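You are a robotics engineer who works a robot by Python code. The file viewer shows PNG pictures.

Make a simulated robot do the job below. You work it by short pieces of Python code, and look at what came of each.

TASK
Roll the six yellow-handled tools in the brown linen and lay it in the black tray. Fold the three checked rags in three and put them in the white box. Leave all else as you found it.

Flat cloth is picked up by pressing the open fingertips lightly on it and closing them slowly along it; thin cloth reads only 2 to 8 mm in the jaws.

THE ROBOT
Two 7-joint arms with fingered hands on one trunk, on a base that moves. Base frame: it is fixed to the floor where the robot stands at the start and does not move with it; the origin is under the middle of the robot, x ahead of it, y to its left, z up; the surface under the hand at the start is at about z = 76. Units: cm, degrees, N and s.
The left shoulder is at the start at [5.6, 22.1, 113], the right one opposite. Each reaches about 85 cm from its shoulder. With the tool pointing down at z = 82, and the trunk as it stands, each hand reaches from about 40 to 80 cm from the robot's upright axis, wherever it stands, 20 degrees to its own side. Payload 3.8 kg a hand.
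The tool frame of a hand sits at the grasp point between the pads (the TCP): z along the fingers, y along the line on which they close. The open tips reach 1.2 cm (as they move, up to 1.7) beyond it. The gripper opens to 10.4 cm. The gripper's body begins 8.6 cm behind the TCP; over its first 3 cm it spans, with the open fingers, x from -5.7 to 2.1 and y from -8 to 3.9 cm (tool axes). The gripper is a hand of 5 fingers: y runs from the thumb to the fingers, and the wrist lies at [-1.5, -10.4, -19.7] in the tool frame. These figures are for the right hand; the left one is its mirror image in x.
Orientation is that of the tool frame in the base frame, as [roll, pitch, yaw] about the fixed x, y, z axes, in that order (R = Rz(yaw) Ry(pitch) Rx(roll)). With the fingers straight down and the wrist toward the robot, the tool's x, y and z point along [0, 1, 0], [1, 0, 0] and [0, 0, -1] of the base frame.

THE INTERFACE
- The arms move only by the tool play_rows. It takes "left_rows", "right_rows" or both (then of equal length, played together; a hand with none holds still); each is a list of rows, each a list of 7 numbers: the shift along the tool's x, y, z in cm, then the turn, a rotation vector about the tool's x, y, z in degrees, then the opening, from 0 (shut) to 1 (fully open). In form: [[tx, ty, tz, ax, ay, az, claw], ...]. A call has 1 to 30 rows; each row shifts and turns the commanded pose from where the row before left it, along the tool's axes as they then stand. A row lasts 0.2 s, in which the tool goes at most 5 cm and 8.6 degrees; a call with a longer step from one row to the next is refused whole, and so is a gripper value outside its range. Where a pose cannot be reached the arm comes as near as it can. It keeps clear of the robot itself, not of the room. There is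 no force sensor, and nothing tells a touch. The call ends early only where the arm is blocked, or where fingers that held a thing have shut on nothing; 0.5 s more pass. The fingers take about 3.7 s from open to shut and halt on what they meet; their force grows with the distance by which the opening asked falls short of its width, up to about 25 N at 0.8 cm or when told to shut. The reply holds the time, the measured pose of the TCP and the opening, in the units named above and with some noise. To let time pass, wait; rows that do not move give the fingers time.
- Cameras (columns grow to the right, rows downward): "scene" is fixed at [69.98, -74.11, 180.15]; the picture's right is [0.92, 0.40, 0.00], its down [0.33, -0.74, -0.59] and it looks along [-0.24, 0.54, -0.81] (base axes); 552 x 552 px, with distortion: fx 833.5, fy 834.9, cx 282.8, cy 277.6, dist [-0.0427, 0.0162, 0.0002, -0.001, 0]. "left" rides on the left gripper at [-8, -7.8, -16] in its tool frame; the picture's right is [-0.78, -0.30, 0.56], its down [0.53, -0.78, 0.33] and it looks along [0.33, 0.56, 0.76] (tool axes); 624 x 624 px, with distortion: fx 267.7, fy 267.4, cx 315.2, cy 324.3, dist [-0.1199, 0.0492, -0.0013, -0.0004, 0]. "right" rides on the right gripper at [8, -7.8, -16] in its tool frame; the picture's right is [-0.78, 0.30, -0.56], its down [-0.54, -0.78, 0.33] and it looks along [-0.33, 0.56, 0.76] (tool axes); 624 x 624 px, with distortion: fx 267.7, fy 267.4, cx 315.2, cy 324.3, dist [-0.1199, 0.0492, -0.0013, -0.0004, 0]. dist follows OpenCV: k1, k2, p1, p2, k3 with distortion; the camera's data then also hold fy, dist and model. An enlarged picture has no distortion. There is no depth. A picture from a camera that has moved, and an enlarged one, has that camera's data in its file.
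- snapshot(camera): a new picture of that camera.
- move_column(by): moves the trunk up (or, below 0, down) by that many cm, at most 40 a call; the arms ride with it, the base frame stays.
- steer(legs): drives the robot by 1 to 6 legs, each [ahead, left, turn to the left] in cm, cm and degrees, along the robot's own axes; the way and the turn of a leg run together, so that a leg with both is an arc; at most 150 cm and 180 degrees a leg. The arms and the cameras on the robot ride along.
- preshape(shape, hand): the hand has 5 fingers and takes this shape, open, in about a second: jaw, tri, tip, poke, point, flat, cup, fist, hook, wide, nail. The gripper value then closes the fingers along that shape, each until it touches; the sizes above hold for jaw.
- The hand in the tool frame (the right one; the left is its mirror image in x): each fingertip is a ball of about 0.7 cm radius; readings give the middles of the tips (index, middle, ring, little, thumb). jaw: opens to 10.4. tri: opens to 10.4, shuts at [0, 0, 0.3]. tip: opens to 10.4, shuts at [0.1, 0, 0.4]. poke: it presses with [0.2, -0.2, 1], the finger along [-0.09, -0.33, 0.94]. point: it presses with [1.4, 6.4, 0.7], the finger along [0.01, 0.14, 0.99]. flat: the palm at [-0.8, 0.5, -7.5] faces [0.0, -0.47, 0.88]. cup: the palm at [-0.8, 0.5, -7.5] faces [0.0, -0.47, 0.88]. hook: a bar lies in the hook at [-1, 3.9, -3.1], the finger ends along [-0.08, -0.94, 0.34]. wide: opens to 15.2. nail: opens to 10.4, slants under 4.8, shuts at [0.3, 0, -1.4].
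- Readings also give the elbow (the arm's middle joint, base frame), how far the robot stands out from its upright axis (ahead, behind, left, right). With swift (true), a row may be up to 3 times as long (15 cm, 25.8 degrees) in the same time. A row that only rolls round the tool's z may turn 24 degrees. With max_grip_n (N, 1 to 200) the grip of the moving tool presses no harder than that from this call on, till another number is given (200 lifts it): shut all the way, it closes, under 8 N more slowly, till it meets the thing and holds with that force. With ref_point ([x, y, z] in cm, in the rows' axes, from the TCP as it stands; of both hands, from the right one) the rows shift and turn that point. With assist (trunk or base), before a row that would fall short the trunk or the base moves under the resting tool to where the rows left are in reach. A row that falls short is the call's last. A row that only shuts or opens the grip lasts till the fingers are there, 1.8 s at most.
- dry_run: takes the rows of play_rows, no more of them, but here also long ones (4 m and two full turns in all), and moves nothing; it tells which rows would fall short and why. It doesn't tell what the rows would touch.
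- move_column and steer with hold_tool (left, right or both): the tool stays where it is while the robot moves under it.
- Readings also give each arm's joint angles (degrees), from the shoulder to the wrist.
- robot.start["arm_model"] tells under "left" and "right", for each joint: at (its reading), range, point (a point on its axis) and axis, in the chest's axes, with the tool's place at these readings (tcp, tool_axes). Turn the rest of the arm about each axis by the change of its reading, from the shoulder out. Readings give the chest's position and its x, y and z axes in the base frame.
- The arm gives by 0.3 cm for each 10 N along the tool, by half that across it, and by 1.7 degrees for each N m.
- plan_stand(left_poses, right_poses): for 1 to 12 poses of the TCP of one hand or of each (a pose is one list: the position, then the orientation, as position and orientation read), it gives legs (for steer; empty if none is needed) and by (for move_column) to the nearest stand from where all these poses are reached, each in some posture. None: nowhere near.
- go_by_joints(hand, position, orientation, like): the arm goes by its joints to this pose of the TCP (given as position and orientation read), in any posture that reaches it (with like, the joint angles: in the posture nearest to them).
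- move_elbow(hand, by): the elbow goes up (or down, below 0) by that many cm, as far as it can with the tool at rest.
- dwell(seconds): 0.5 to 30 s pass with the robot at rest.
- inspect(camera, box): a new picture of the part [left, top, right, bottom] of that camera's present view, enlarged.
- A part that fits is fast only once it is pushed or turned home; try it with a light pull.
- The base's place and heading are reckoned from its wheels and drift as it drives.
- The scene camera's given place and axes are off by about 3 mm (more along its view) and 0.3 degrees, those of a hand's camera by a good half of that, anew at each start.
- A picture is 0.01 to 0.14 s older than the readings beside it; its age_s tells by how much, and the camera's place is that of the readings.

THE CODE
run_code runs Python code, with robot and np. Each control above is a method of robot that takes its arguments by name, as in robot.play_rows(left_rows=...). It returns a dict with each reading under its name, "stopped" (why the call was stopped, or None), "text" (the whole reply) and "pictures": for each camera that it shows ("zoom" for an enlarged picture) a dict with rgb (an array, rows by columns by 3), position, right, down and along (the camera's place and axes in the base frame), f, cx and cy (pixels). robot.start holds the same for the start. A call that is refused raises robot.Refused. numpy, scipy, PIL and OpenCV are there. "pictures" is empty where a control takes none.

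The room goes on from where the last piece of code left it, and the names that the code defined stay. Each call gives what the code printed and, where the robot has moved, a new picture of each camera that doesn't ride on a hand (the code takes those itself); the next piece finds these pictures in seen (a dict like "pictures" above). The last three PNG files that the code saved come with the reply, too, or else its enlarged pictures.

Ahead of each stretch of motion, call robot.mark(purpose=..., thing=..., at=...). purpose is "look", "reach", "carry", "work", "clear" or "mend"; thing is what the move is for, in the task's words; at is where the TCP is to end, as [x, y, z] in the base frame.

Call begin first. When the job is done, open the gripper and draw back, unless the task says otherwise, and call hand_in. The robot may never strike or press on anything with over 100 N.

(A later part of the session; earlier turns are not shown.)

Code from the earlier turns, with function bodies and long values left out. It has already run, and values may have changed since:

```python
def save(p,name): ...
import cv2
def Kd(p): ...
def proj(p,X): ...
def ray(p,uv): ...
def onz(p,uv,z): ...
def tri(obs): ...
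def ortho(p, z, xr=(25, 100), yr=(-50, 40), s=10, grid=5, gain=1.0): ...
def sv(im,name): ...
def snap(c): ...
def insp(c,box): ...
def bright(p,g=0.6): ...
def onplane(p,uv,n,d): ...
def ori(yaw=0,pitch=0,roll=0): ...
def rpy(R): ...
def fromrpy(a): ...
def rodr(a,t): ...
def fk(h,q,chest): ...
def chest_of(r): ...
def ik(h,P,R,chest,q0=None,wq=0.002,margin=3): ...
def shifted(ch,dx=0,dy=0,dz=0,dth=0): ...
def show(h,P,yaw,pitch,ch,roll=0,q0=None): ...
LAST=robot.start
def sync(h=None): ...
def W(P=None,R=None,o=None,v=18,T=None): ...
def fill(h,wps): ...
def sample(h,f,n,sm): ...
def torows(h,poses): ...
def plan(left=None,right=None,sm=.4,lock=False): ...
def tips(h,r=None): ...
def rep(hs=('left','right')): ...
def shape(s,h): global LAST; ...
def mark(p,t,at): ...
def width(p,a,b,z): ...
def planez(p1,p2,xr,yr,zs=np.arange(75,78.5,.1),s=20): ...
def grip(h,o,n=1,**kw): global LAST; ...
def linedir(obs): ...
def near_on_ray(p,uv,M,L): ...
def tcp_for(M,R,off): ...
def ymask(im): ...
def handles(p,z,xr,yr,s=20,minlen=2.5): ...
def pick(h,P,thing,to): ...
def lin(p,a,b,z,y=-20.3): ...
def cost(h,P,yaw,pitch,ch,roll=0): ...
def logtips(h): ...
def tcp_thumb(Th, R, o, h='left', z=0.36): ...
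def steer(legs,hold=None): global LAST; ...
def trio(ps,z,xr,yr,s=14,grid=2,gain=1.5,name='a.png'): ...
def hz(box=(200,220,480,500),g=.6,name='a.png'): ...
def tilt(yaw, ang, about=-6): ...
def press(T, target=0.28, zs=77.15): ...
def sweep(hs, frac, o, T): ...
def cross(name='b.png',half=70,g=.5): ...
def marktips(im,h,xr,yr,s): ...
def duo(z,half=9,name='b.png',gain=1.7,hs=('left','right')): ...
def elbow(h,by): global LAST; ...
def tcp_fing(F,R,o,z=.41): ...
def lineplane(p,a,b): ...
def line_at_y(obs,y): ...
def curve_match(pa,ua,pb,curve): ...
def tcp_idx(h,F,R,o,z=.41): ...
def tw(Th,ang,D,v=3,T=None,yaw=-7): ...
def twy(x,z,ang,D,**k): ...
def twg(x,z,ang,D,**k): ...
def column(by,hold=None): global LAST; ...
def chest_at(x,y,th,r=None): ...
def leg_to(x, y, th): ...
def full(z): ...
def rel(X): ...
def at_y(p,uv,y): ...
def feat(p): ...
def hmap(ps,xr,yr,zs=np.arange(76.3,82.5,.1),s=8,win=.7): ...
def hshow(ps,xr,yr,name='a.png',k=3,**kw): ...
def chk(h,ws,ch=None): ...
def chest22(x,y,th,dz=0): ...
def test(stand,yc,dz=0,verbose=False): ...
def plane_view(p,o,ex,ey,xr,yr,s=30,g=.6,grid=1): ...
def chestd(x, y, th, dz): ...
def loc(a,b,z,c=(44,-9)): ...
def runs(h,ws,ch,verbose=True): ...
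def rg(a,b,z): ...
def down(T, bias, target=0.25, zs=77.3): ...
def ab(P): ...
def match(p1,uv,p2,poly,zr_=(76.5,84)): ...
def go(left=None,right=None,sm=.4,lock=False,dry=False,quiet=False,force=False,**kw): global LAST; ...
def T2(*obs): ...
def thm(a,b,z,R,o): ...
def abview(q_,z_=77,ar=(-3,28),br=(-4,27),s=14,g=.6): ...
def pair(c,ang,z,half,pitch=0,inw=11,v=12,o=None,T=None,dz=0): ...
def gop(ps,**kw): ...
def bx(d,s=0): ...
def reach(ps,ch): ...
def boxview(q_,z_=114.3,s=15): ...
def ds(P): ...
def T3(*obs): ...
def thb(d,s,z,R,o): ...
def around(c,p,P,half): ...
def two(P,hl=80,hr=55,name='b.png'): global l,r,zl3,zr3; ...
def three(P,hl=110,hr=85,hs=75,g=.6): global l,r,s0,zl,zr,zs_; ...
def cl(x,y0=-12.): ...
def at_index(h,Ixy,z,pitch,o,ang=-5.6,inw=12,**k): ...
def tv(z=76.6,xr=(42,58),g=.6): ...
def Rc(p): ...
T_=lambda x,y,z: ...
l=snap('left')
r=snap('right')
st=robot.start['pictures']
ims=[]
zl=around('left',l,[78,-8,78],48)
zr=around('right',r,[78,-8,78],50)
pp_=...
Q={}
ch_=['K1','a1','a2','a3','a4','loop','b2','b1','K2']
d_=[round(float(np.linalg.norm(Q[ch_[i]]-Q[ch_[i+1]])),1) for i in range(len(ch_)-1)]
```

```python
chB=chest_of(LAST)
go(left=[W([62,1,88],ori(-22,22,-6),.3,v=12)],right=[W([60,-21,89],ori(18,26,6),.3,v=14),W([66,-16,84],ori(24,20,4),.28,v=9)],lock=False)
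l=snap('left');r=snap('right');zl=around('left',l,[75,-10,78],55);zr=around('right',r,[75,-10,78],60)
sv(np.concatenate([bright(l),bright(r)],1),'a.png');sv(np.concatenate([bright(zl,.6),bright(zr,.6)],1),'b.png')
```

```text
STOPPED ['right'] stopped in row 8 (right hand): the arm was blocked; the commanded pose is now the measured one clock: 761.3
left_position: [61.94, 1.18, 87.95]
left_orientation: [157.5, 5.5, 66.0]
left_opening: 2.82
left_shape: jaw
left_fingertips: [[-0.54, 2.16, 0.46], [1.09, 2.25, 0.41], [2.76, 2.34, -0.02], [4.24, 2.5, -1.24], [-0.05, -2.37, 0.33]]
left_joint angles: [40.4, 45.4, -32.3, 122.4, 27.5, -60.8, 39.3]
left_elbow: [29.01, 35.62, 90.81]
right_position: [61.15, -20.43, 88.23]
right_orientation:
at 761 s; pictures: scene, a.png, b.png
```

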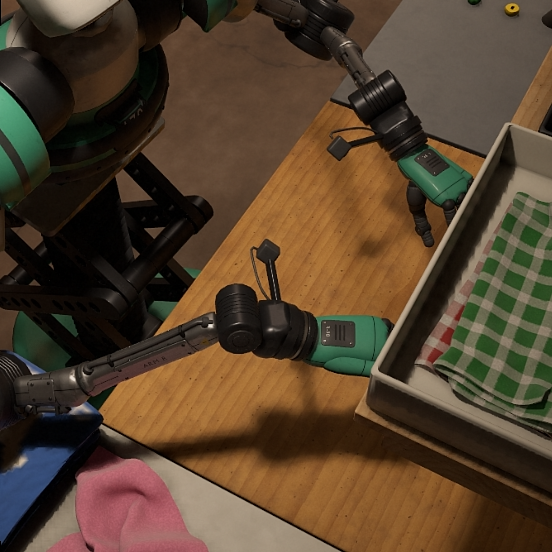

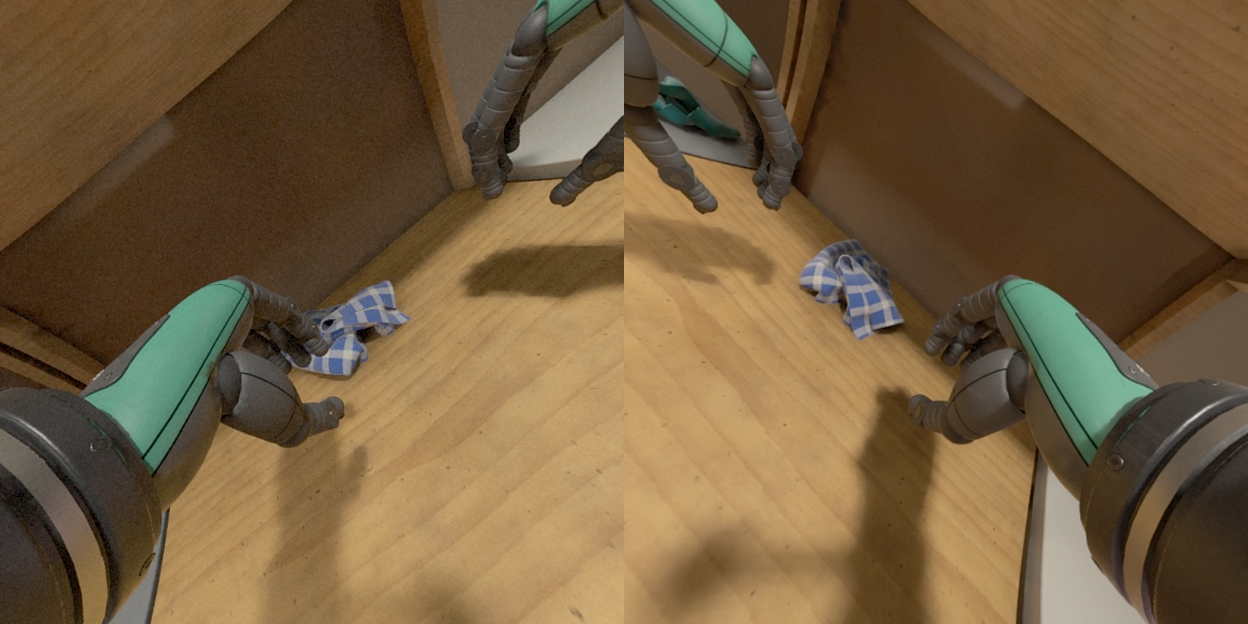

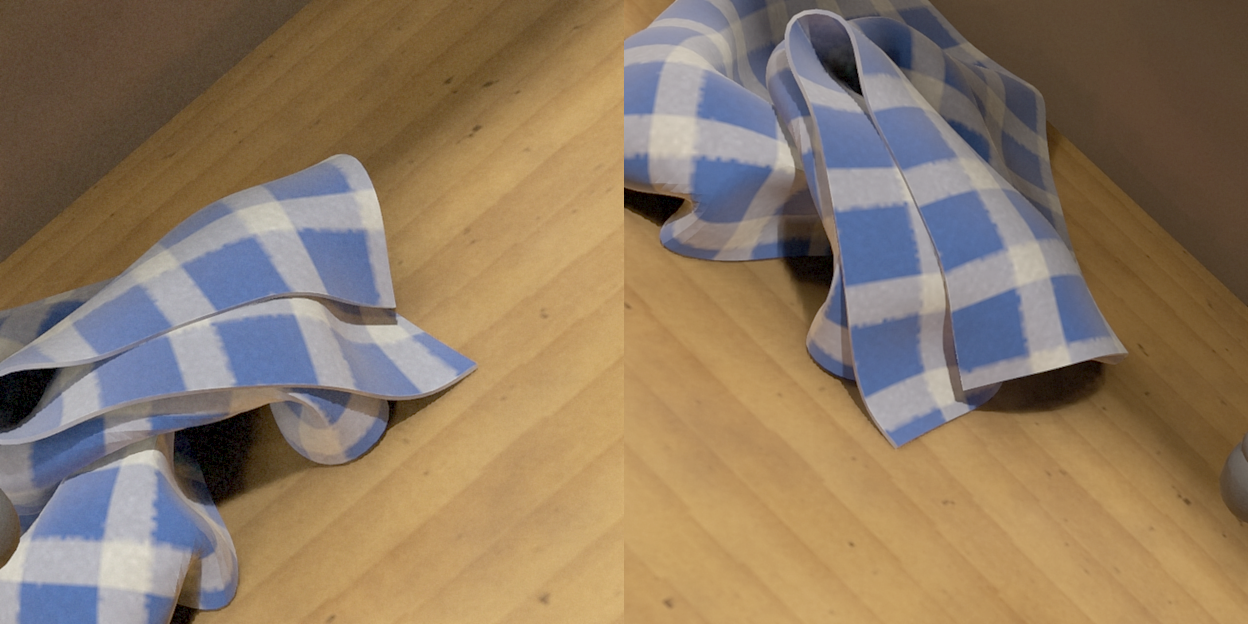

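```python
rep();print(LAST['text'][:1500])
s0=snap('scene');za=insp('scene',[0,330,222,552]);sv(bright(za,.5),'a.png')
sv(cv2.resize(bright(robot.start['pictures']['scene'],.5)[330:552,0:222],(552,552),interpolation=cv2.INTER_CUBIC),'b.png')
```

```text
left pos [61.94, 1.18, 87.95] err [0. 0. 0.] [0. 0. 0.] open 2.82 q [40.4, 45.4, -32.3, 122.4, 27.5, -60.8, 39.3] elbow [29.01, 35.62, 90.81]
   tips [[-0.54, 2.16, 0.46], [1.09, 2.25, 0.41], [2.76, 2.34, -0.02], [4.24, 2.5, -1.24], [-0.05, -2.37, 0.33]]
right pos [61.15, -20.43, 88.23] err [0. 0. 0.] [0. 0. 0.] open 3.03 q [46.9, 40.8, -35.7, 112.1, 41.8, -51.3, 19.8] elbow [18.9, -45.48, 90.89]
   tips [[0.59, 2.18, 0.39], [-1.09, 2.21, 0.43], [-2.8, 2.38, -0.04], [-4.19, 2.44, -1.2], [-0.01, -2.28, 0.33]]
clock: 761.3
left_position: [61.94, 1.18, 87.95]
left_orientation: [157.5, 5.5, 66.0]
left_opening: 2.82
left_shape: jaw
left_fingertips: [[-0.54, 2.16, 0.46], [1.09, 2.25, 0.41], [2.76, 2.34, -0.02], [4.24, 2.5, -1.24], [-0.05, -2.37, 0.33]]
left_joint angles: [40.4, 45.4, -32.3, 122.4, 27.5, -60.8, 39.3]
left_elbow: [29.01, 35.62, 90.81]
right_position: [61.15, -20.43, 88.23]
right_orientation: [155.1, -4.4, 111.2]
right_opening: 3.03
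right_shape: jaw
right_fingertips: [[0.59, 2.18, 0.39], [-1.09, 2.21, 0.43], [-2.8, 2.38, -0.04], [-4.19, 2.44, -1.2], [-0.01, -2.28, 0.33]]
right_joint angles: [46.9, 40.8, -35.7, 112.1, 41.8, -51.3, 19.8]
right_elbow: [18.9, -45.48, 90.89]
left joints allow a turn about the tool's z of: [210.0, -100.0]
right joints allow a turn about the tool's z of: [100.0, -190.0]
trunk travel left (down, up): [-17.1, 28.5]
robot x, y, heading: [3.25, -2.6, -8.9]
stands out: [65.0, 37.0, 50.0, 48.0]
chest position: [6.27, -3.04, 109.49]
chest axes: [[0.9653, -0.1533, -0.2114], [0.1567, 0.9876, -0.0007], [0.2089, -0.0324, 0.9774]]
stopped in row 8 (right hand): the arm was blocked; the commanded pose is now the measured one
at 761 s; pictures: a.png, b.png
```

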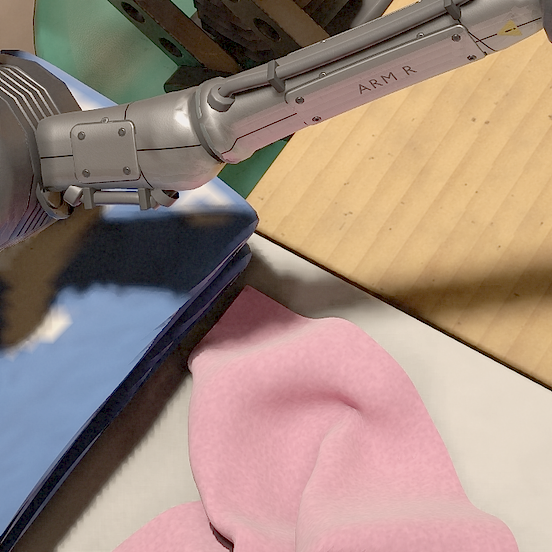

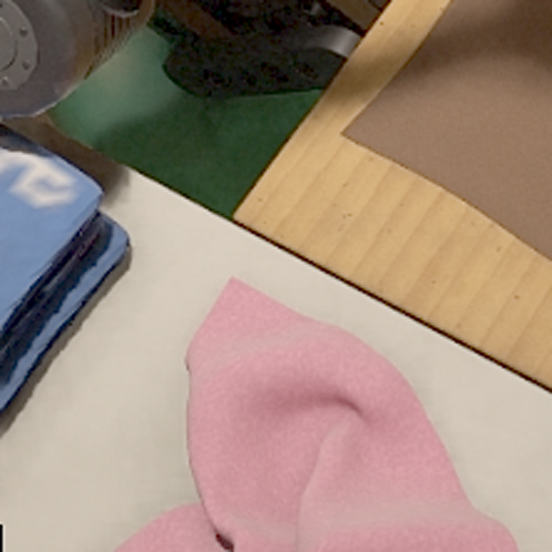

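```python
mark('mend','folded blue cloth on the side table',[61,-20.4,96])
column(8)
s0=snap('scene');za=insp('scene',[0,330,222,552]);sv(bright(za,.5),'a.png')
l=snap('left');r=snap('right');sv(np.concatenate([bright(l),bright(r)],1),'b.png')
```

```text
None [-25.1, 20.5] [3.51, -2.7, 117.97] [[0.9814, -0.1557, -0.1122], [0.1567, 0.9876, 0.0001], [0.1108, -0.0177, 0.9937]] [65.0, 37.0, 46.0, 45.0]
left pos [62.0, 1.08, 95.73] err [0. 0. 0.] [0. 0. 0.] open 2.82 q [32.3, 35.1, -26.4, 115.4, 26.1, -61.9, 28.6] elbow [26.3, 31.99, 96.5]
   tips [[-0.54, 2.16, 0.46], [1.09, 2.25, 0.41], [2.76, 2.34, -0.02], [4.24, 2.5, -1.24], [-0.05, -2.37, 0.33]]
right pos [61.23, -20.46, 95.99] err [0. 0. 0.] [0. 0. 0.] open 3.03 q [41.2, 34.5, -33.0, 104.7, 42.6, -51.5, 12.4] elbow [17.62, -42.71, 98.39]
   tips [[0.59, 2.18, 0.39], [-1.09, 2.21, 0.43], [-2.8, 2.38, -0.04], [-4.19, 2.44, -1.2], [-0.01, -2.28, 0.33]]
at 763 s; pictures: scene, a.png, b.png
```

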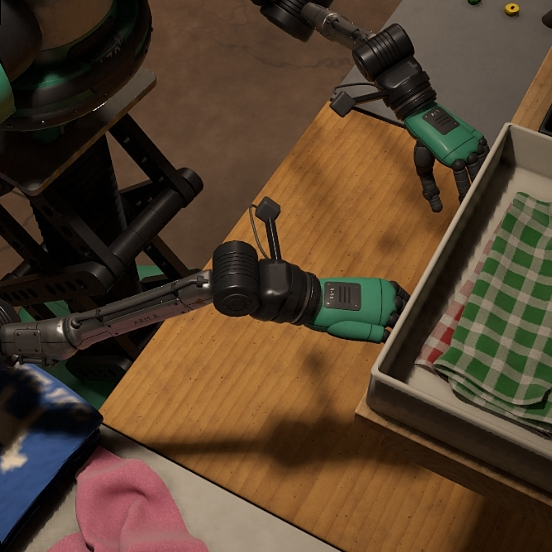

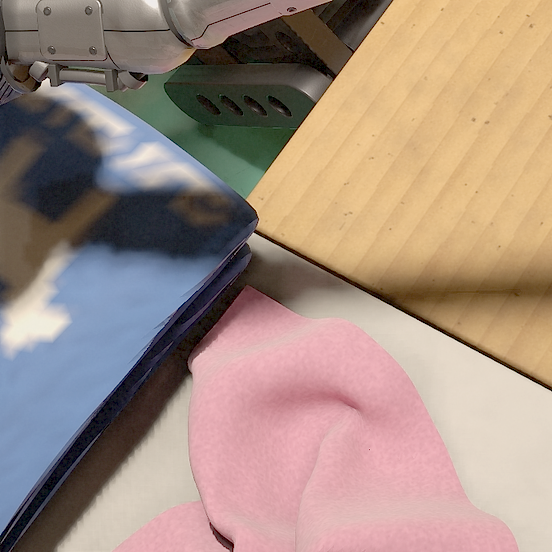

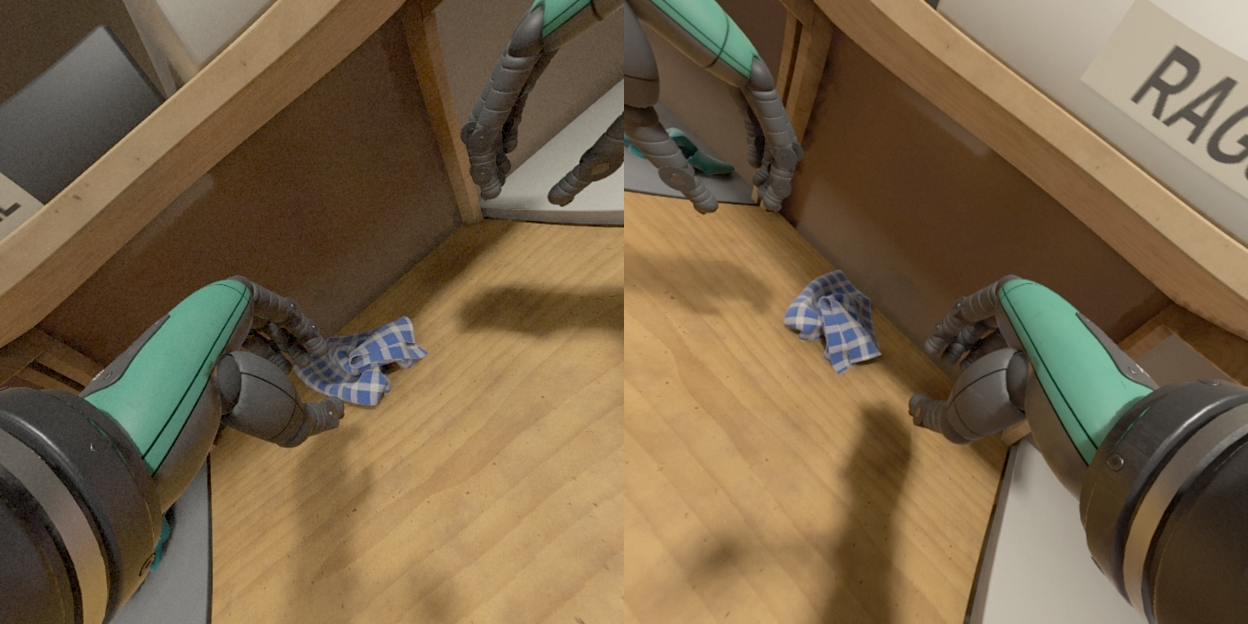

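```python
st0=robot.start['pictures']['scene'];kk=222/552
def U(u): return (u[0]*kk-.3,330+u[1]*kk-.3)
for nm,u,z_ in [('start bottom corner',(130,245),80.5),('start bottom edge',(0,425),80.5),('start top corner',(103,190),84.5),('start top edge',(0,335),84.5),('start top side',(0,123),84.5),('table edge',(234,217),79.5),('table edge',(50,127),79.5)]:
    print(nm,onz(st0,U(u),z_).round(1))
for nm,u,z_ in [('now bottom corner',(251,252),80.5),('now bottom edge',(12,550),80.5),('now top corner',(257,215),84.5),('now top edge',(0,535),84.5),('now top side',(85,88),84.5)]:
    print(nm,onz(za,u,z_).round(1))
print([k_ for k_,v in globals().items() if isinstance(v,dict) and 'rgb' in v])
```

```text
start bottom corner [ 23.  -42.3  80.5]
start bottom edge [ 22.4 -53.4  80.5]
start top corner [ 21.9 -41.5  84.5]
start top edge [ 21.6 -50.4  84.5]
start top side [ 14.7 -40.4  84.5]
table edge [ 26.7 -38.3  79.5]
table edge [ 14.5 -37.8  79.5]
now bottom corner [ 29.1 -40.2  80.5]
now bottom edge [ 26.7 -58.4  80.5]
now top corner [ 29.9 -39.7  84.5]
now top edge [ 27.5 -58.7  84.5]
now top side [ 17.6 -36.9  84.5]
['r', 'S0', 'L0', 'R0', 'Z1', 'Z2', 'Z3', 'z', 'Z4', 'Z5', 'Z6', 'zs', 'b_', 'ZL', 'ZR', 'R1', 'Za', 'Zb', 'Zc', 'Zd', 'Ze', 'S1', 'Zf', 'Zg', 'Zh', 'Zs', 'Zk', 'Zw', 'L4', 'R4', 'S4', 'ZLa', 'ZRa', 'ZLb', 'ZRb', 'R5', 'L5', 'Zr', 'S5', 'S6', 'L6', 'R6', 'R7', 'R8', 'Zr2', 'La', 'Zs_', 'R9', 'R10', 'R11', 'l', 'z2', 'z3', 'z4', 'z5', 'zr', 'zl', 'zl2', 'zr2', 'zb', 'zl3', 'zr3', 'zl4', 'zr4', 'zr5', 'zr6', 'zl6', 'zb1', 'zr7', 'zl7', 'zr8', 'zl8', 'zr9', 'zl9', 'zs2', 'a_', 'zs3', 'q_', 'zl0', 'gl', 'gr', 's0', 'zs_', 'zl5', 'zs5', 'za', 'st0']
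at 763 s; pictures: none, as the robot has not moved
```

```python
zb=insp('scene',[20,400,130,510]);sv(bright(zb,.35),'a.png')
a=plane_view(s0,[0,0,80.5],[0,-1,0],[1,0,0],(34,64),(12,44),s=18,g=.45,grid=2);b=plane_view(st0,[0,0,80.5],[0,-1,0],[1,0,0],(34,64),(12,44),s=18,g=.45,grid=2)
sv(np.concatenate([a,b],1),'b.png')
out=[]
for k_,v in list(globals().items()):
    if isinstance(v,dict) and 'rgb' in v and v['position'][2]<170:
        u=proj(v,[[22,-45,84],[10,-50,84]]);n=np.shape(v['rgb'])[0]
        if ((u>0)&(u<n)).all(1).any(): out.append((k_,np.round(v['position']),u.round().tolist()))
print(out)
```

```text
[]
at 763 s; pictures: a.png, b.png
```

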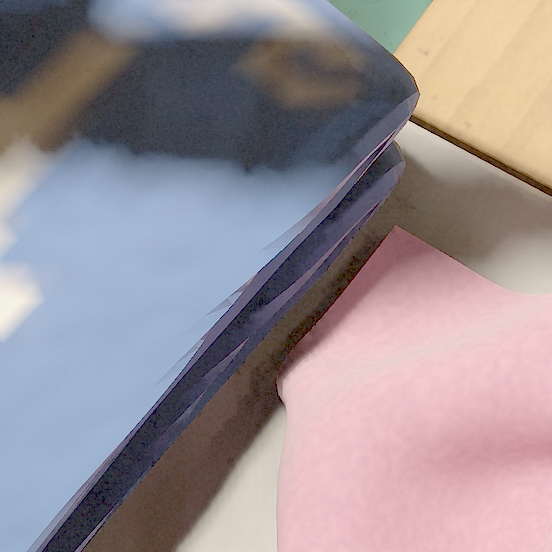

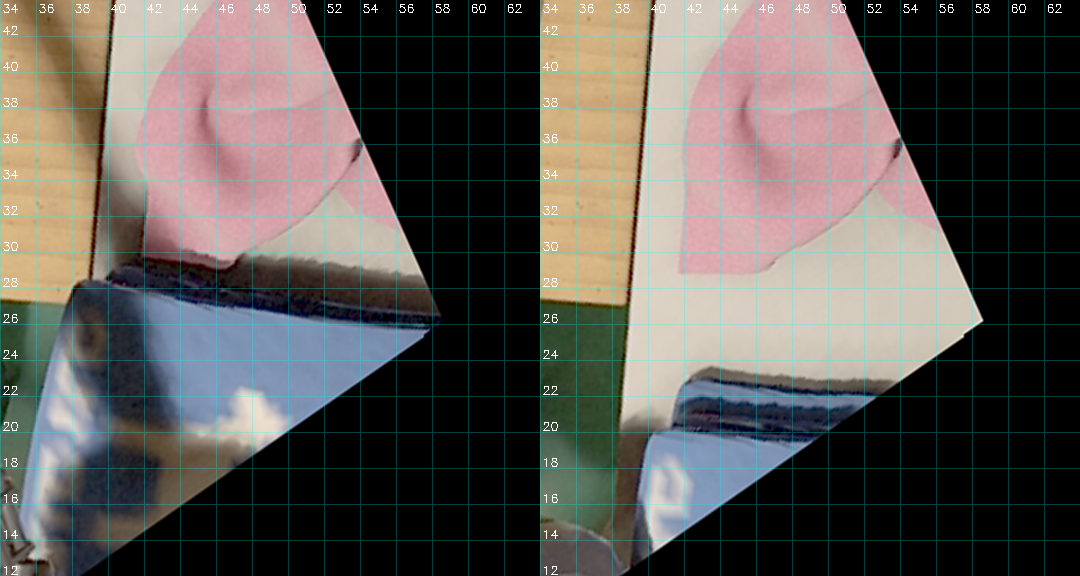

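```python
chC=chest_of(LAST)
runs('right',[((50,-30,101),8,12),((38,-42,101),0,-10),((26,-50,97),-7,-30),((24.5,-51,84),-7,-32),((17,-52,84),-7,-32)],chC)
```

```text
r [ 50 -30 101] 8 12 0.0 [ 36.  54. -21. 127.  48. -75.  28.] [ 12. -50. 103.]
r [ 38 -42 101] 0 -10 0.0 [  16.   58.   13.  127.   66. -101.   18.] [  5. -51. 103.]
r [ 26 -50  97] -7 -30 0.0 [ -14.   59.   41.  123.   71. -112.   10.] [ -3. -50. 104.]
r [ 24. -51.  84.] -7 -32 0.0 [-24.  51.  32. 118.  58. -96.   2.] [ -6. -48. 101.]
r [ 17 -52  84] -7 -32 0.0 [-37.  39.  47. 125.  57. -98.  -8.] [-12. -43. 101.]
at 763 s; pictures: none, as the robot has not moved
```

```python
mark('mend','folded blue cloth on the side table',[24.5,-51,84])
go(right=[W([51,-29,101],ori(8,12),.45,v=15),W([38,-42,101],ori(0,-6),.75,v=15)])
print(LAST['right_elbow'])
if LAST['right_elbow'][2]>98: go(right=[W([26,-50,96],ori(-7,-20),1.0,v=12)])
r=snap('right');sv(bright(r,.55),'a.png')
```

```text
t 766.0
right pos [37.91, -42.02, 101.16] err [-0.09 -0.02  0.16] [ 0.1 -0.3 -0. ] open 7.95 q [2.7, 65.9, 22.3, 129.9, 69.8, -89.4, 20.1] elbow [1.6, -52.2, 106.49]
   tips [[0.6, 4.62, 0.35], [-1.1, 4.62, 0.45], [-2.86, 4.74, 0.04], [-4.21, 4.59, -1.39], [0.04, -4.76, 0.3]]
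[1.6, -52.2, 106.49]
t 768.4
right pos [25.88, -50.01, 96.14] err [-0.12 -0.01  0.14] [-0.1 -0.1  0. ] open 10.29 q [-26.7, 53.9, 52.4, 129.4, 70.9, -101.0, 7.0] elbow [-6.81, -48.7, 103.6]
   tips [[0.58, 5.7, 0.34], [-1.07, 5.87, 0.43], [-2.83, 5.94, 0.13], [-4.25, 5.67, -1.89], [-0.02, -5.87, 0.26]]
at 768 s; pictures: scene, a.png
```

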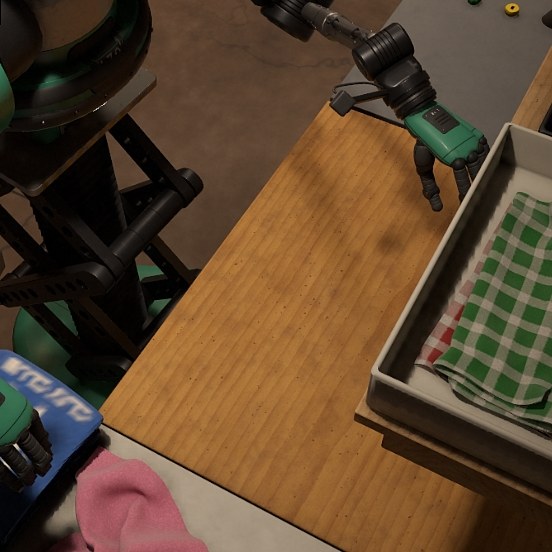

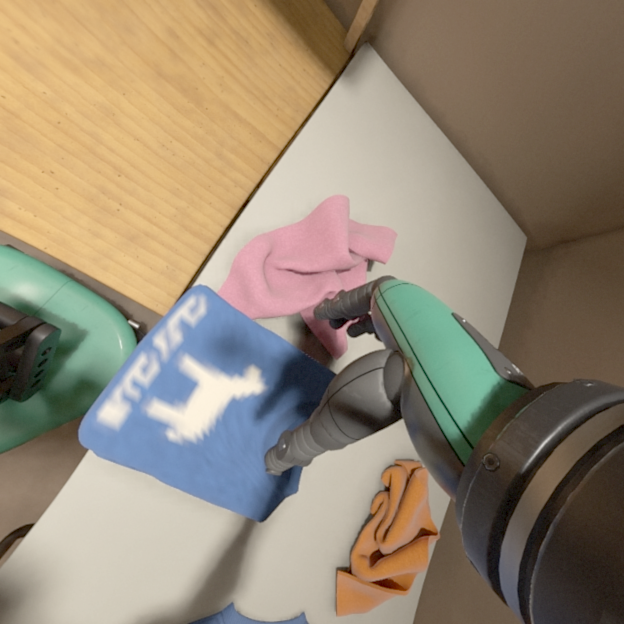

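```python
s0=snap('scene');print(tri([(r,(200,286)),(s0,(103,416))]),tri([(r,(196,305)),(s0,(85,411))]))
a=plane_view(r,[0,0,85],[0,-1,0],[1,0,0],(32,72),(-2,42),s=14,g=.55,grid=2);b=plane_view(r,[0,0,80],[0,-1,0],[1,0,0],(32,72),(-2,42),s=14,g=.55,grid=2)
sv(np.concatenate([a,b],1),'b.png')
```

```text
(array([ 30.1 , -40.  ,  85.24]), [0.21, 0.21]) (array([ 28.08, -40.59,  86.16]), [0.15, 0.15])
at 768 s; pictures: b.png
```

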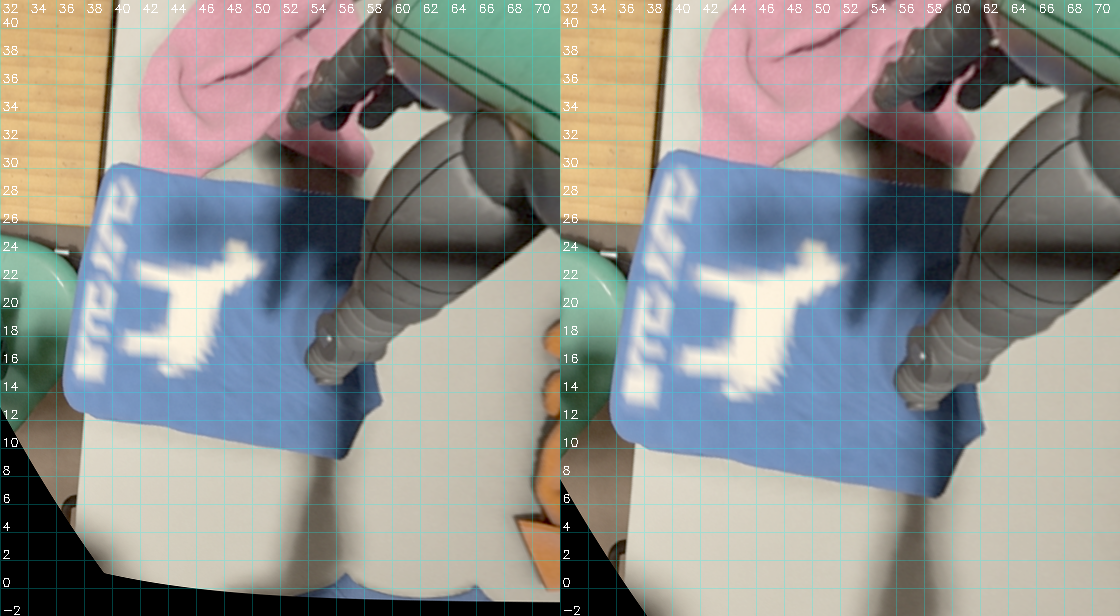

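```python
Rs_=ori(-7,-34);TI=lambda x,y,z,R=Rs_:np.array([x,y,z])-R@np.array([.58,5.7,.34])
print(TI(30.3,-48,81.3)+Rs_@np.array([0,-5.87,.26]))
go(right=[W(TI(30.4,-48,87.5),Rs_,v=9),W(TI(30.3,-48,81.3),v=6),W(TI(26,-48.5,81.3),v=3.5)],sm=.25);print(tips('right').round(1))
def stk():
    s0=snap('scene');r=snap('right')
    a=plane_view(s0,[0,0,80.5],[0,-1,0],[1,0,0],(34,64),(12,44),s=18,g=.45,grid=2);b=plane_view(st0,[0,0,80.5],[0,-1,0],[1,0,0],(34,64),(12,44),s=18,g=.45,grid=2)
    sv(np.concatenate([a,b],1),'b.png');sv(plane_view(r,[0,0,85.5],[0,-1,0],[1,0,0],(32,72),(-2,42),s=14,g=.55,grid=2),'a.png')
stk()
```

```text
[ 20.7532501 -47.4121622  87.8361849]
t 771.9
right pos [21.42, -48.48, 84.82] err [-0.01  0.04  0.05] [ 0.2 -0.4  0.1] open 10.14 q [-37.3, 52.9, 39.7, 126.1, 62.8, -93.7, 7.1] elbow [-9.32, -47.79, 104.29]
   tips [[0.6, 5.95, 0.23], [-1.17, 6.02, 0.36], [-2.83, 5.94, 0.13], [-4.25, 5.67, -1.89], [-0.02, -5.87, 0.26]]
[[ 26.3 -48.5  81.3]
 [ 26.1 -50.2  81.2]
 [ 25.9 -51.9  81.4]
 [ 26.6 -53.4  83.2]
 [ 16.4 -47.9  87.9]]
at 772 s; pictures: scene, b.png, a.png
```

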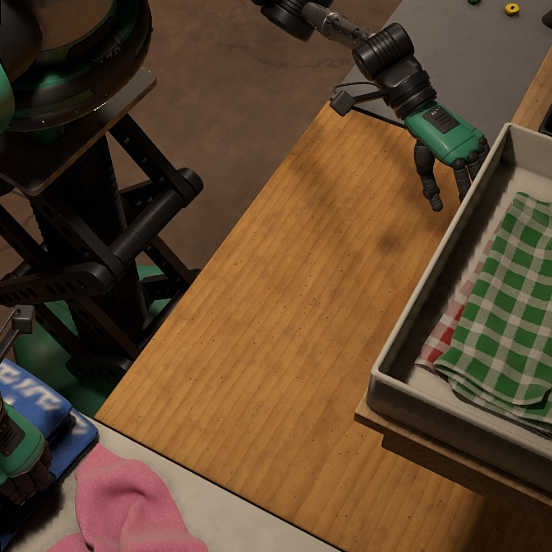

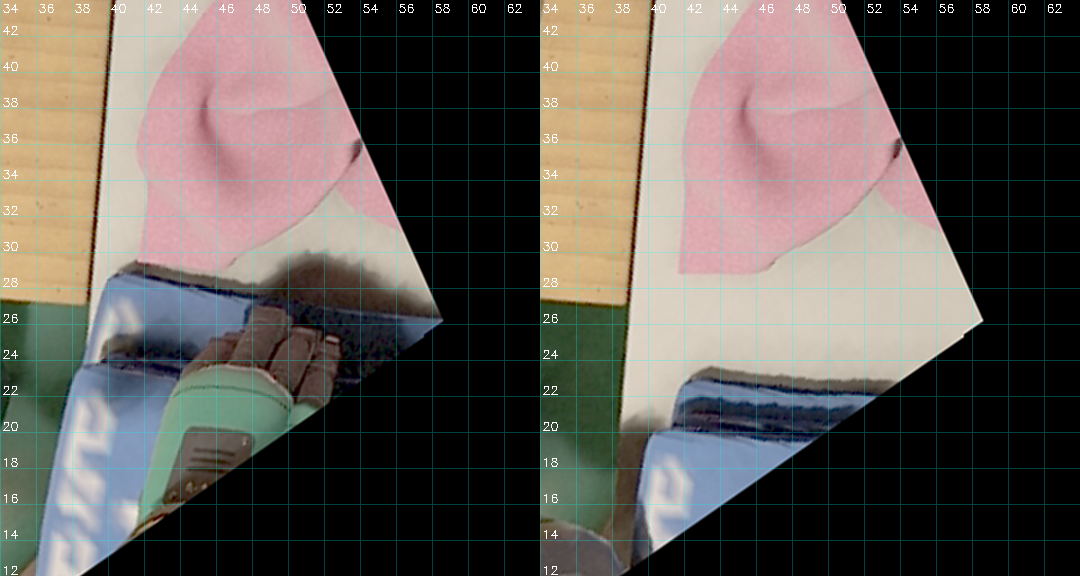

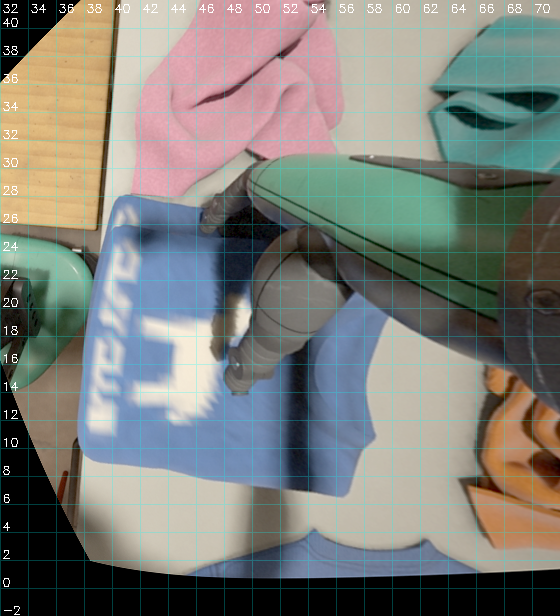

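```python
s0=snap('scene');r=snap('right');zb=insp('scene',[20,385,130,495]);zr=around('right',r,[27,-42,81],70)
sv(bright(zb,.45),'a.png');sv(bright(zr,.55),'b.png')
```

```text
at 772 s; pictures: a.png, b.png
```

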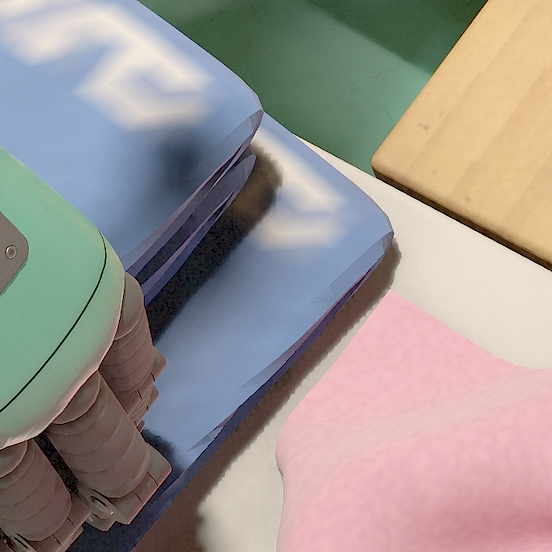

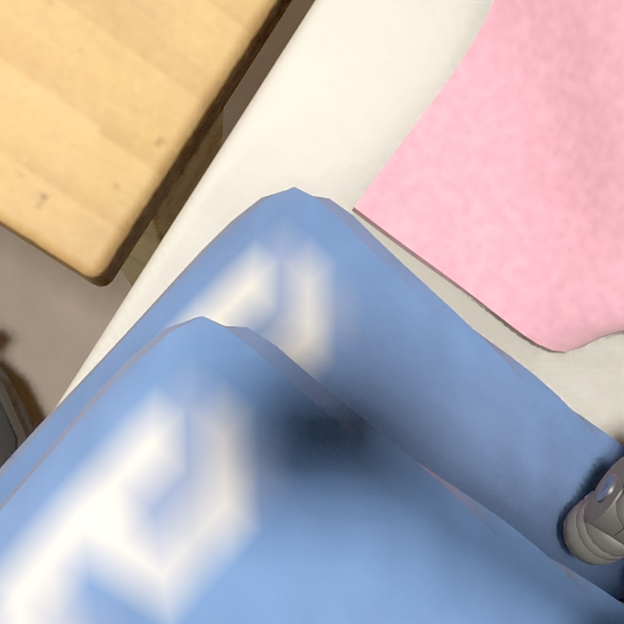

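```python
print('bottom',tri([(zr,(294,188)),(zb,(392,232))]),'top',tri([(zr,(202,317)),(zb,(263,112))]),'pink',tri([(zr,(355,208)),(zb,(389,289))]),'bench',tri([(zr,(97,279)),(zb,(372,163))]))
print(onz(zr,(520,370),80.3),onz(zr,(620,437),80.3))
```

```text
bottom (array([ 28.89, -40.44,  80.89]), [0.04, 0.04]) top (array([ 25.83, -40.24,  84.97]), [0.01, 0.01]) pink (array([ 29.32, -41.56,  80.02]), [0.01, 0.01]) bench (array([ 26.01, -37.89,  77.76]), [0.1, 0.1])
[ 28.19988055 -45.71725783  80.3       ] [ 28.04636049 -48.20350312  80.3       ]
at 772 s; pictures: none, as the robot has not moved
```

```python
go(right=[W(TI(27.5,-48.5,82.0),v=5),W(TI(29.6,-48.4,81.6),v=5),W(TI(29.6,-48.4,79.9),v=3),W(TI(23.6,-49.6,79.9),v=3.5)],sm=.2);print(tips('right').round(1))
stk()
```

```text
t 776.0
right pos [19.1, -49.61, 83.44] err [0.07 0.01 0.07] [ 0.1 -0.5  0.1] open 10.38 q [-42.0, 48.8, 43.1, 126.1, 61.6, -91.7, 2.4] elbow [-11.49, -46.3, 104.1]
   tips [[0.62, 5.85, 0.35], [-1.07, 5.87, 0.33], [-2.83, 5.94, 0.13], [-4.25, 5.67, -1.89], [-0.02, -5.87, 0.26]]
[[ 23.8 -49.5  79.9]
 [ 23.7 -51.2  79.9]
 [ 23.6 -53.   80. ]
 [ 24.3 -54.5  81.9]
 [ 14.1 -49.   86.5]]
at 776 s; pictures: scene, b.png, a.png
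```

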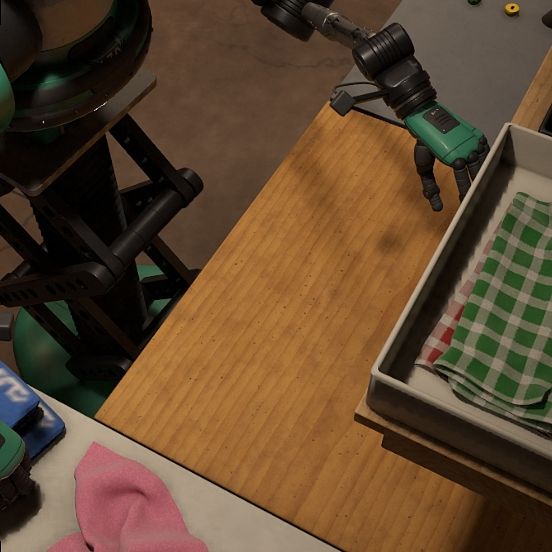

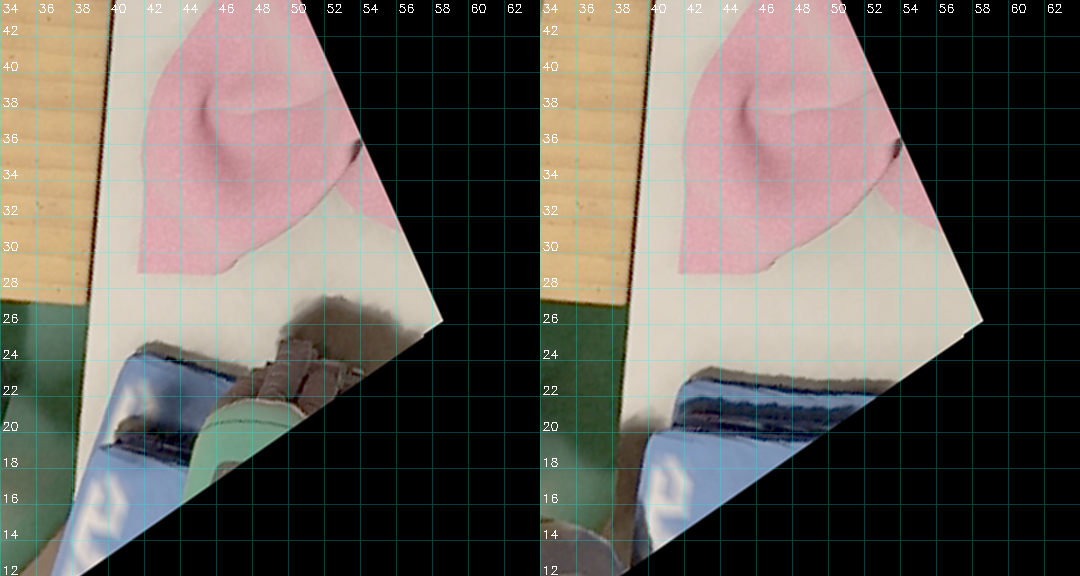

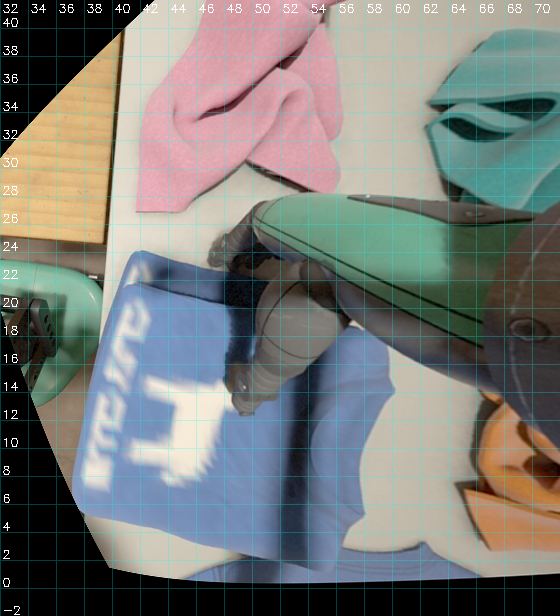

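```python
mark('clear','folded blue cloth on the side table',[30,-47,98])
go(right=[W(TI(25,-49.6,81.5),v=5),W([25,-49,93],ori(-6,-24),.85,v=12),W([39,-41,101],ori(2,-3),.55,v=16)],quiet=True)
mark('reach','blue rag',[73,-13,79])
go(right=[W([55,-26,98],ori(16,16),.35,v=16),W([66,-17,92],ori(26,20,4),.28,v=12)])
s0=snap('scene');sv(np.concatenate([plane_view(p,[0,0,82],[0,-1,0],[1,0,0],(34,64),(12,44),s=18,g=.45,grid=2) for p in (s0,st0)],1),'b.png')
```

```text
NOT RUN 16 right hand would fall short: row 14, 15 (row 14: joint 1, 2 at its end (1 is at the shoulder); short by 0.5 cm and 0.0 degrees; another posture of the arm reaches the last pose; with assist the robot looks for a place from which the rows are in reach)
right fingertips at the last pose, as now bent (base frame): [[68.8, -15.0, 93.1], [69.7, -16.4, 93.1], [70.3, -17.9, 93.2], [70.8, -19.5, 94.4], [63.1, -18.5, 90.7]]
at 779 s; pictures: scene, b.png
```

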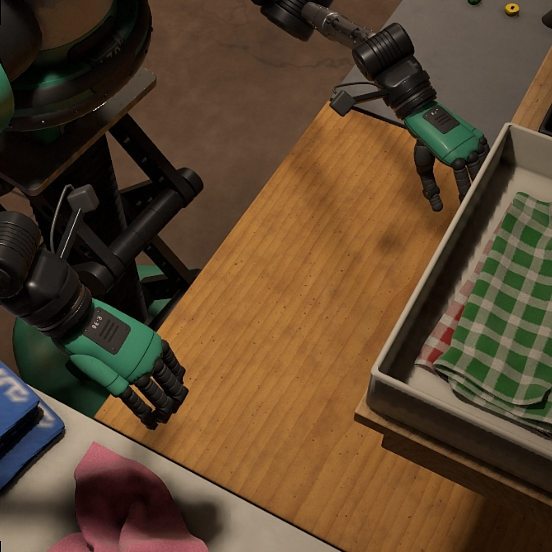

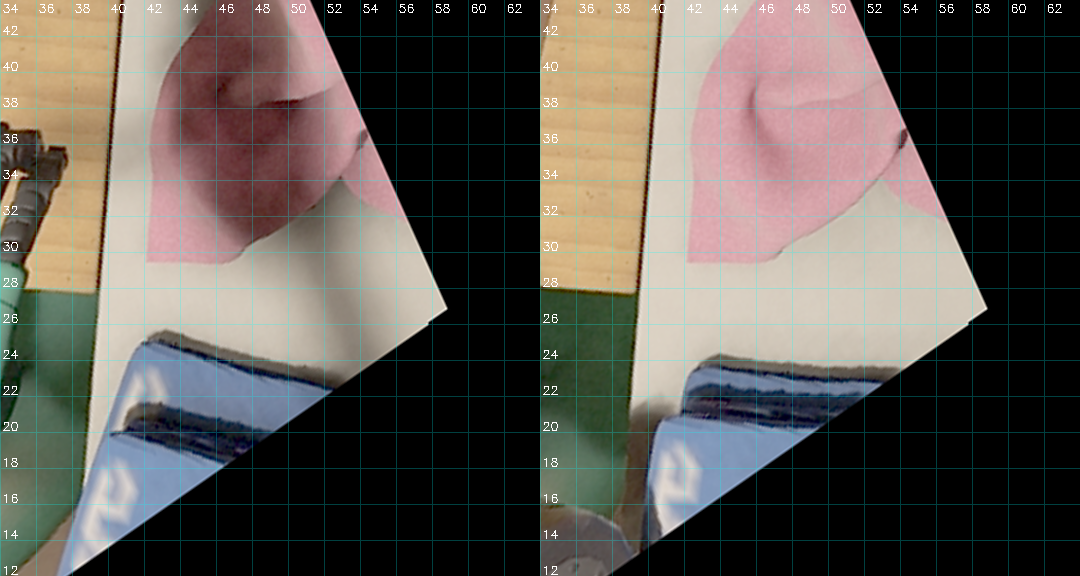

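```python
rep(['right']);chC=chest_of(LAST)
runs('right',[((55,-26,98),16,16),((66,-17,92),26,20,4)],chC)
S=go(right=[W([55,-26,98],ori(16,16),.35,v=16)],dry=True)
```

```text
right pos [38.96, -40.99, 101.11] err [-0.04  0.01  0.11] [ 0.2 -0.3 -0.1] open 5.73 q [-15.7, 77.3, 34.2, 130.7, 75.1, -74.8, 23.4] elbow [-0.17, -53.69, 112.21]
   tips [[0.59, 3.56, 0.46], [-1.1, 3.52, 0.42], [-2.71, 3.48, 0.15], [-4.25, 3.78, -1.18], [0.03, -3.64, 0.24]]
r [ 55 -26  98] 16 16 0.0 [ 34.  36. -20. 117.  40. -72.  11.] [ 15. -43.  97.]
r [ 66 -17  92] 26 20 0.0 [ 45.  18. -30.  85.  44. -55.  -7.] [ 22. -36.  97.]
9 rows; every row is in reach
at 779 s; pictures: scene
```

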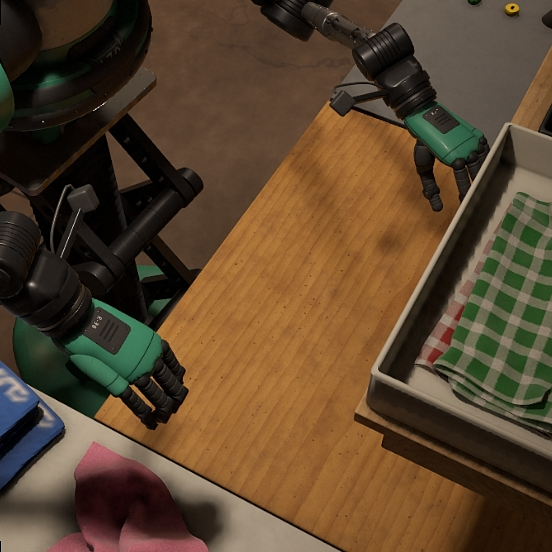

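```python
l=snap('left');r=snap('right');s0=snap('scene')
sv(bright(l),'a.png');sv(bright(r),'b.png');sv(bright(s0,.7),'c.png')
```

```text
at 779 s; pictures: a.png, b.png, c.png
```

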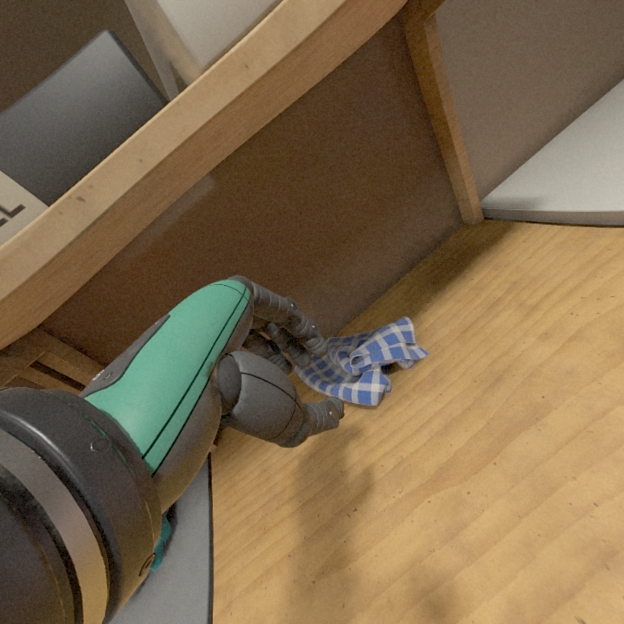

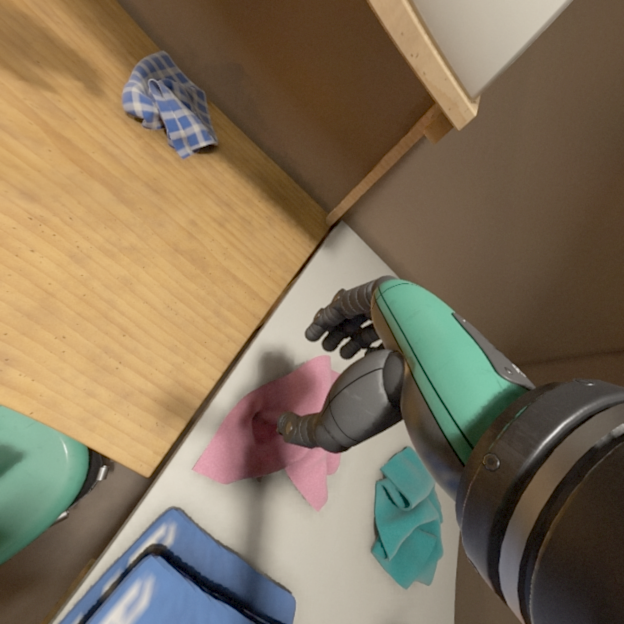

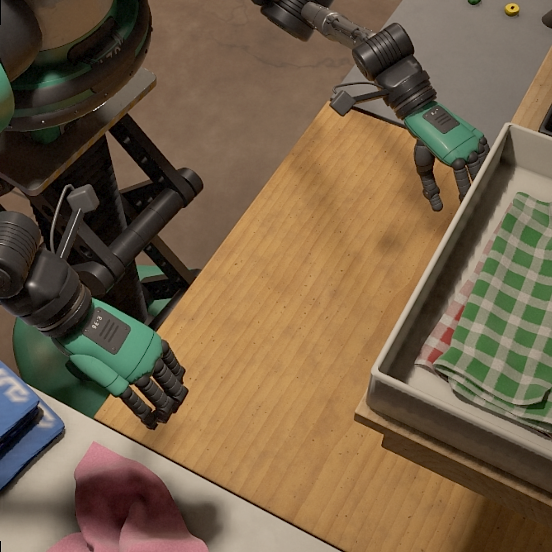

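```python
mark('reach','blue checked rag',(63,-19,93))
go(right=[W((55,-26,98),ori(16,16),.55,v=20),W((63,-19,94),ori(24,20,3),.55,v=18)],dry=True)
go(right=[W((55,-26,98),ori(16,16),.55,v=20),W((61,-20,94),ori(20,20,0),.55,v=18)],dry=True)
print(LAST['chest position'])
```

```text
11 rows; every row is in reach
11 rows; every row is in reach
[3.42, -2.66, 117.94]
at 779 s; pictures: scene
```

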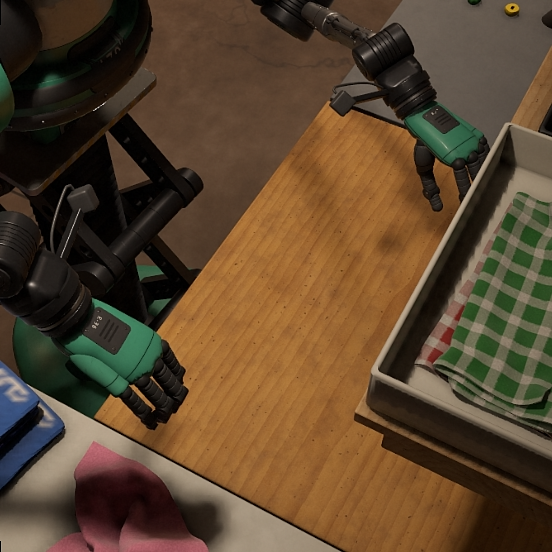

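```python
go(right=[W((55,-26,98),ori(16,16),.55,v=20),W((63,-19,93),ori(24,20,3),.55,v=18)])
l=snap('left');r=snap('right')
zl=around('left',l,(77,-6,78),80);zr=around('right',r,(77,-6,78),90)
sv(bright(zl,.6),'a.png');sv(bright(zr,.6),'b.png')
```

```text
t 782.0
right pos [63.02, -19.0, 93.18] err [0.02 0.   0.18] [ 0.1 -0.1  0.1] open 5.73 q [-66.9, 141.4, 52.3, 95.6, 38.2, -12.9, 73.9] elbow [24.78, -45.01, 122.69]
   tips [[0.59, 3.56, 0.46], [-1.1, 3.52, 0.42], [-2.71, 3.48, 0.15], [-4.25, 3.78, -1.18], [0.03, -3.64, 0.24]]
at 782 s; pictures: scene, a.png, b.png
```

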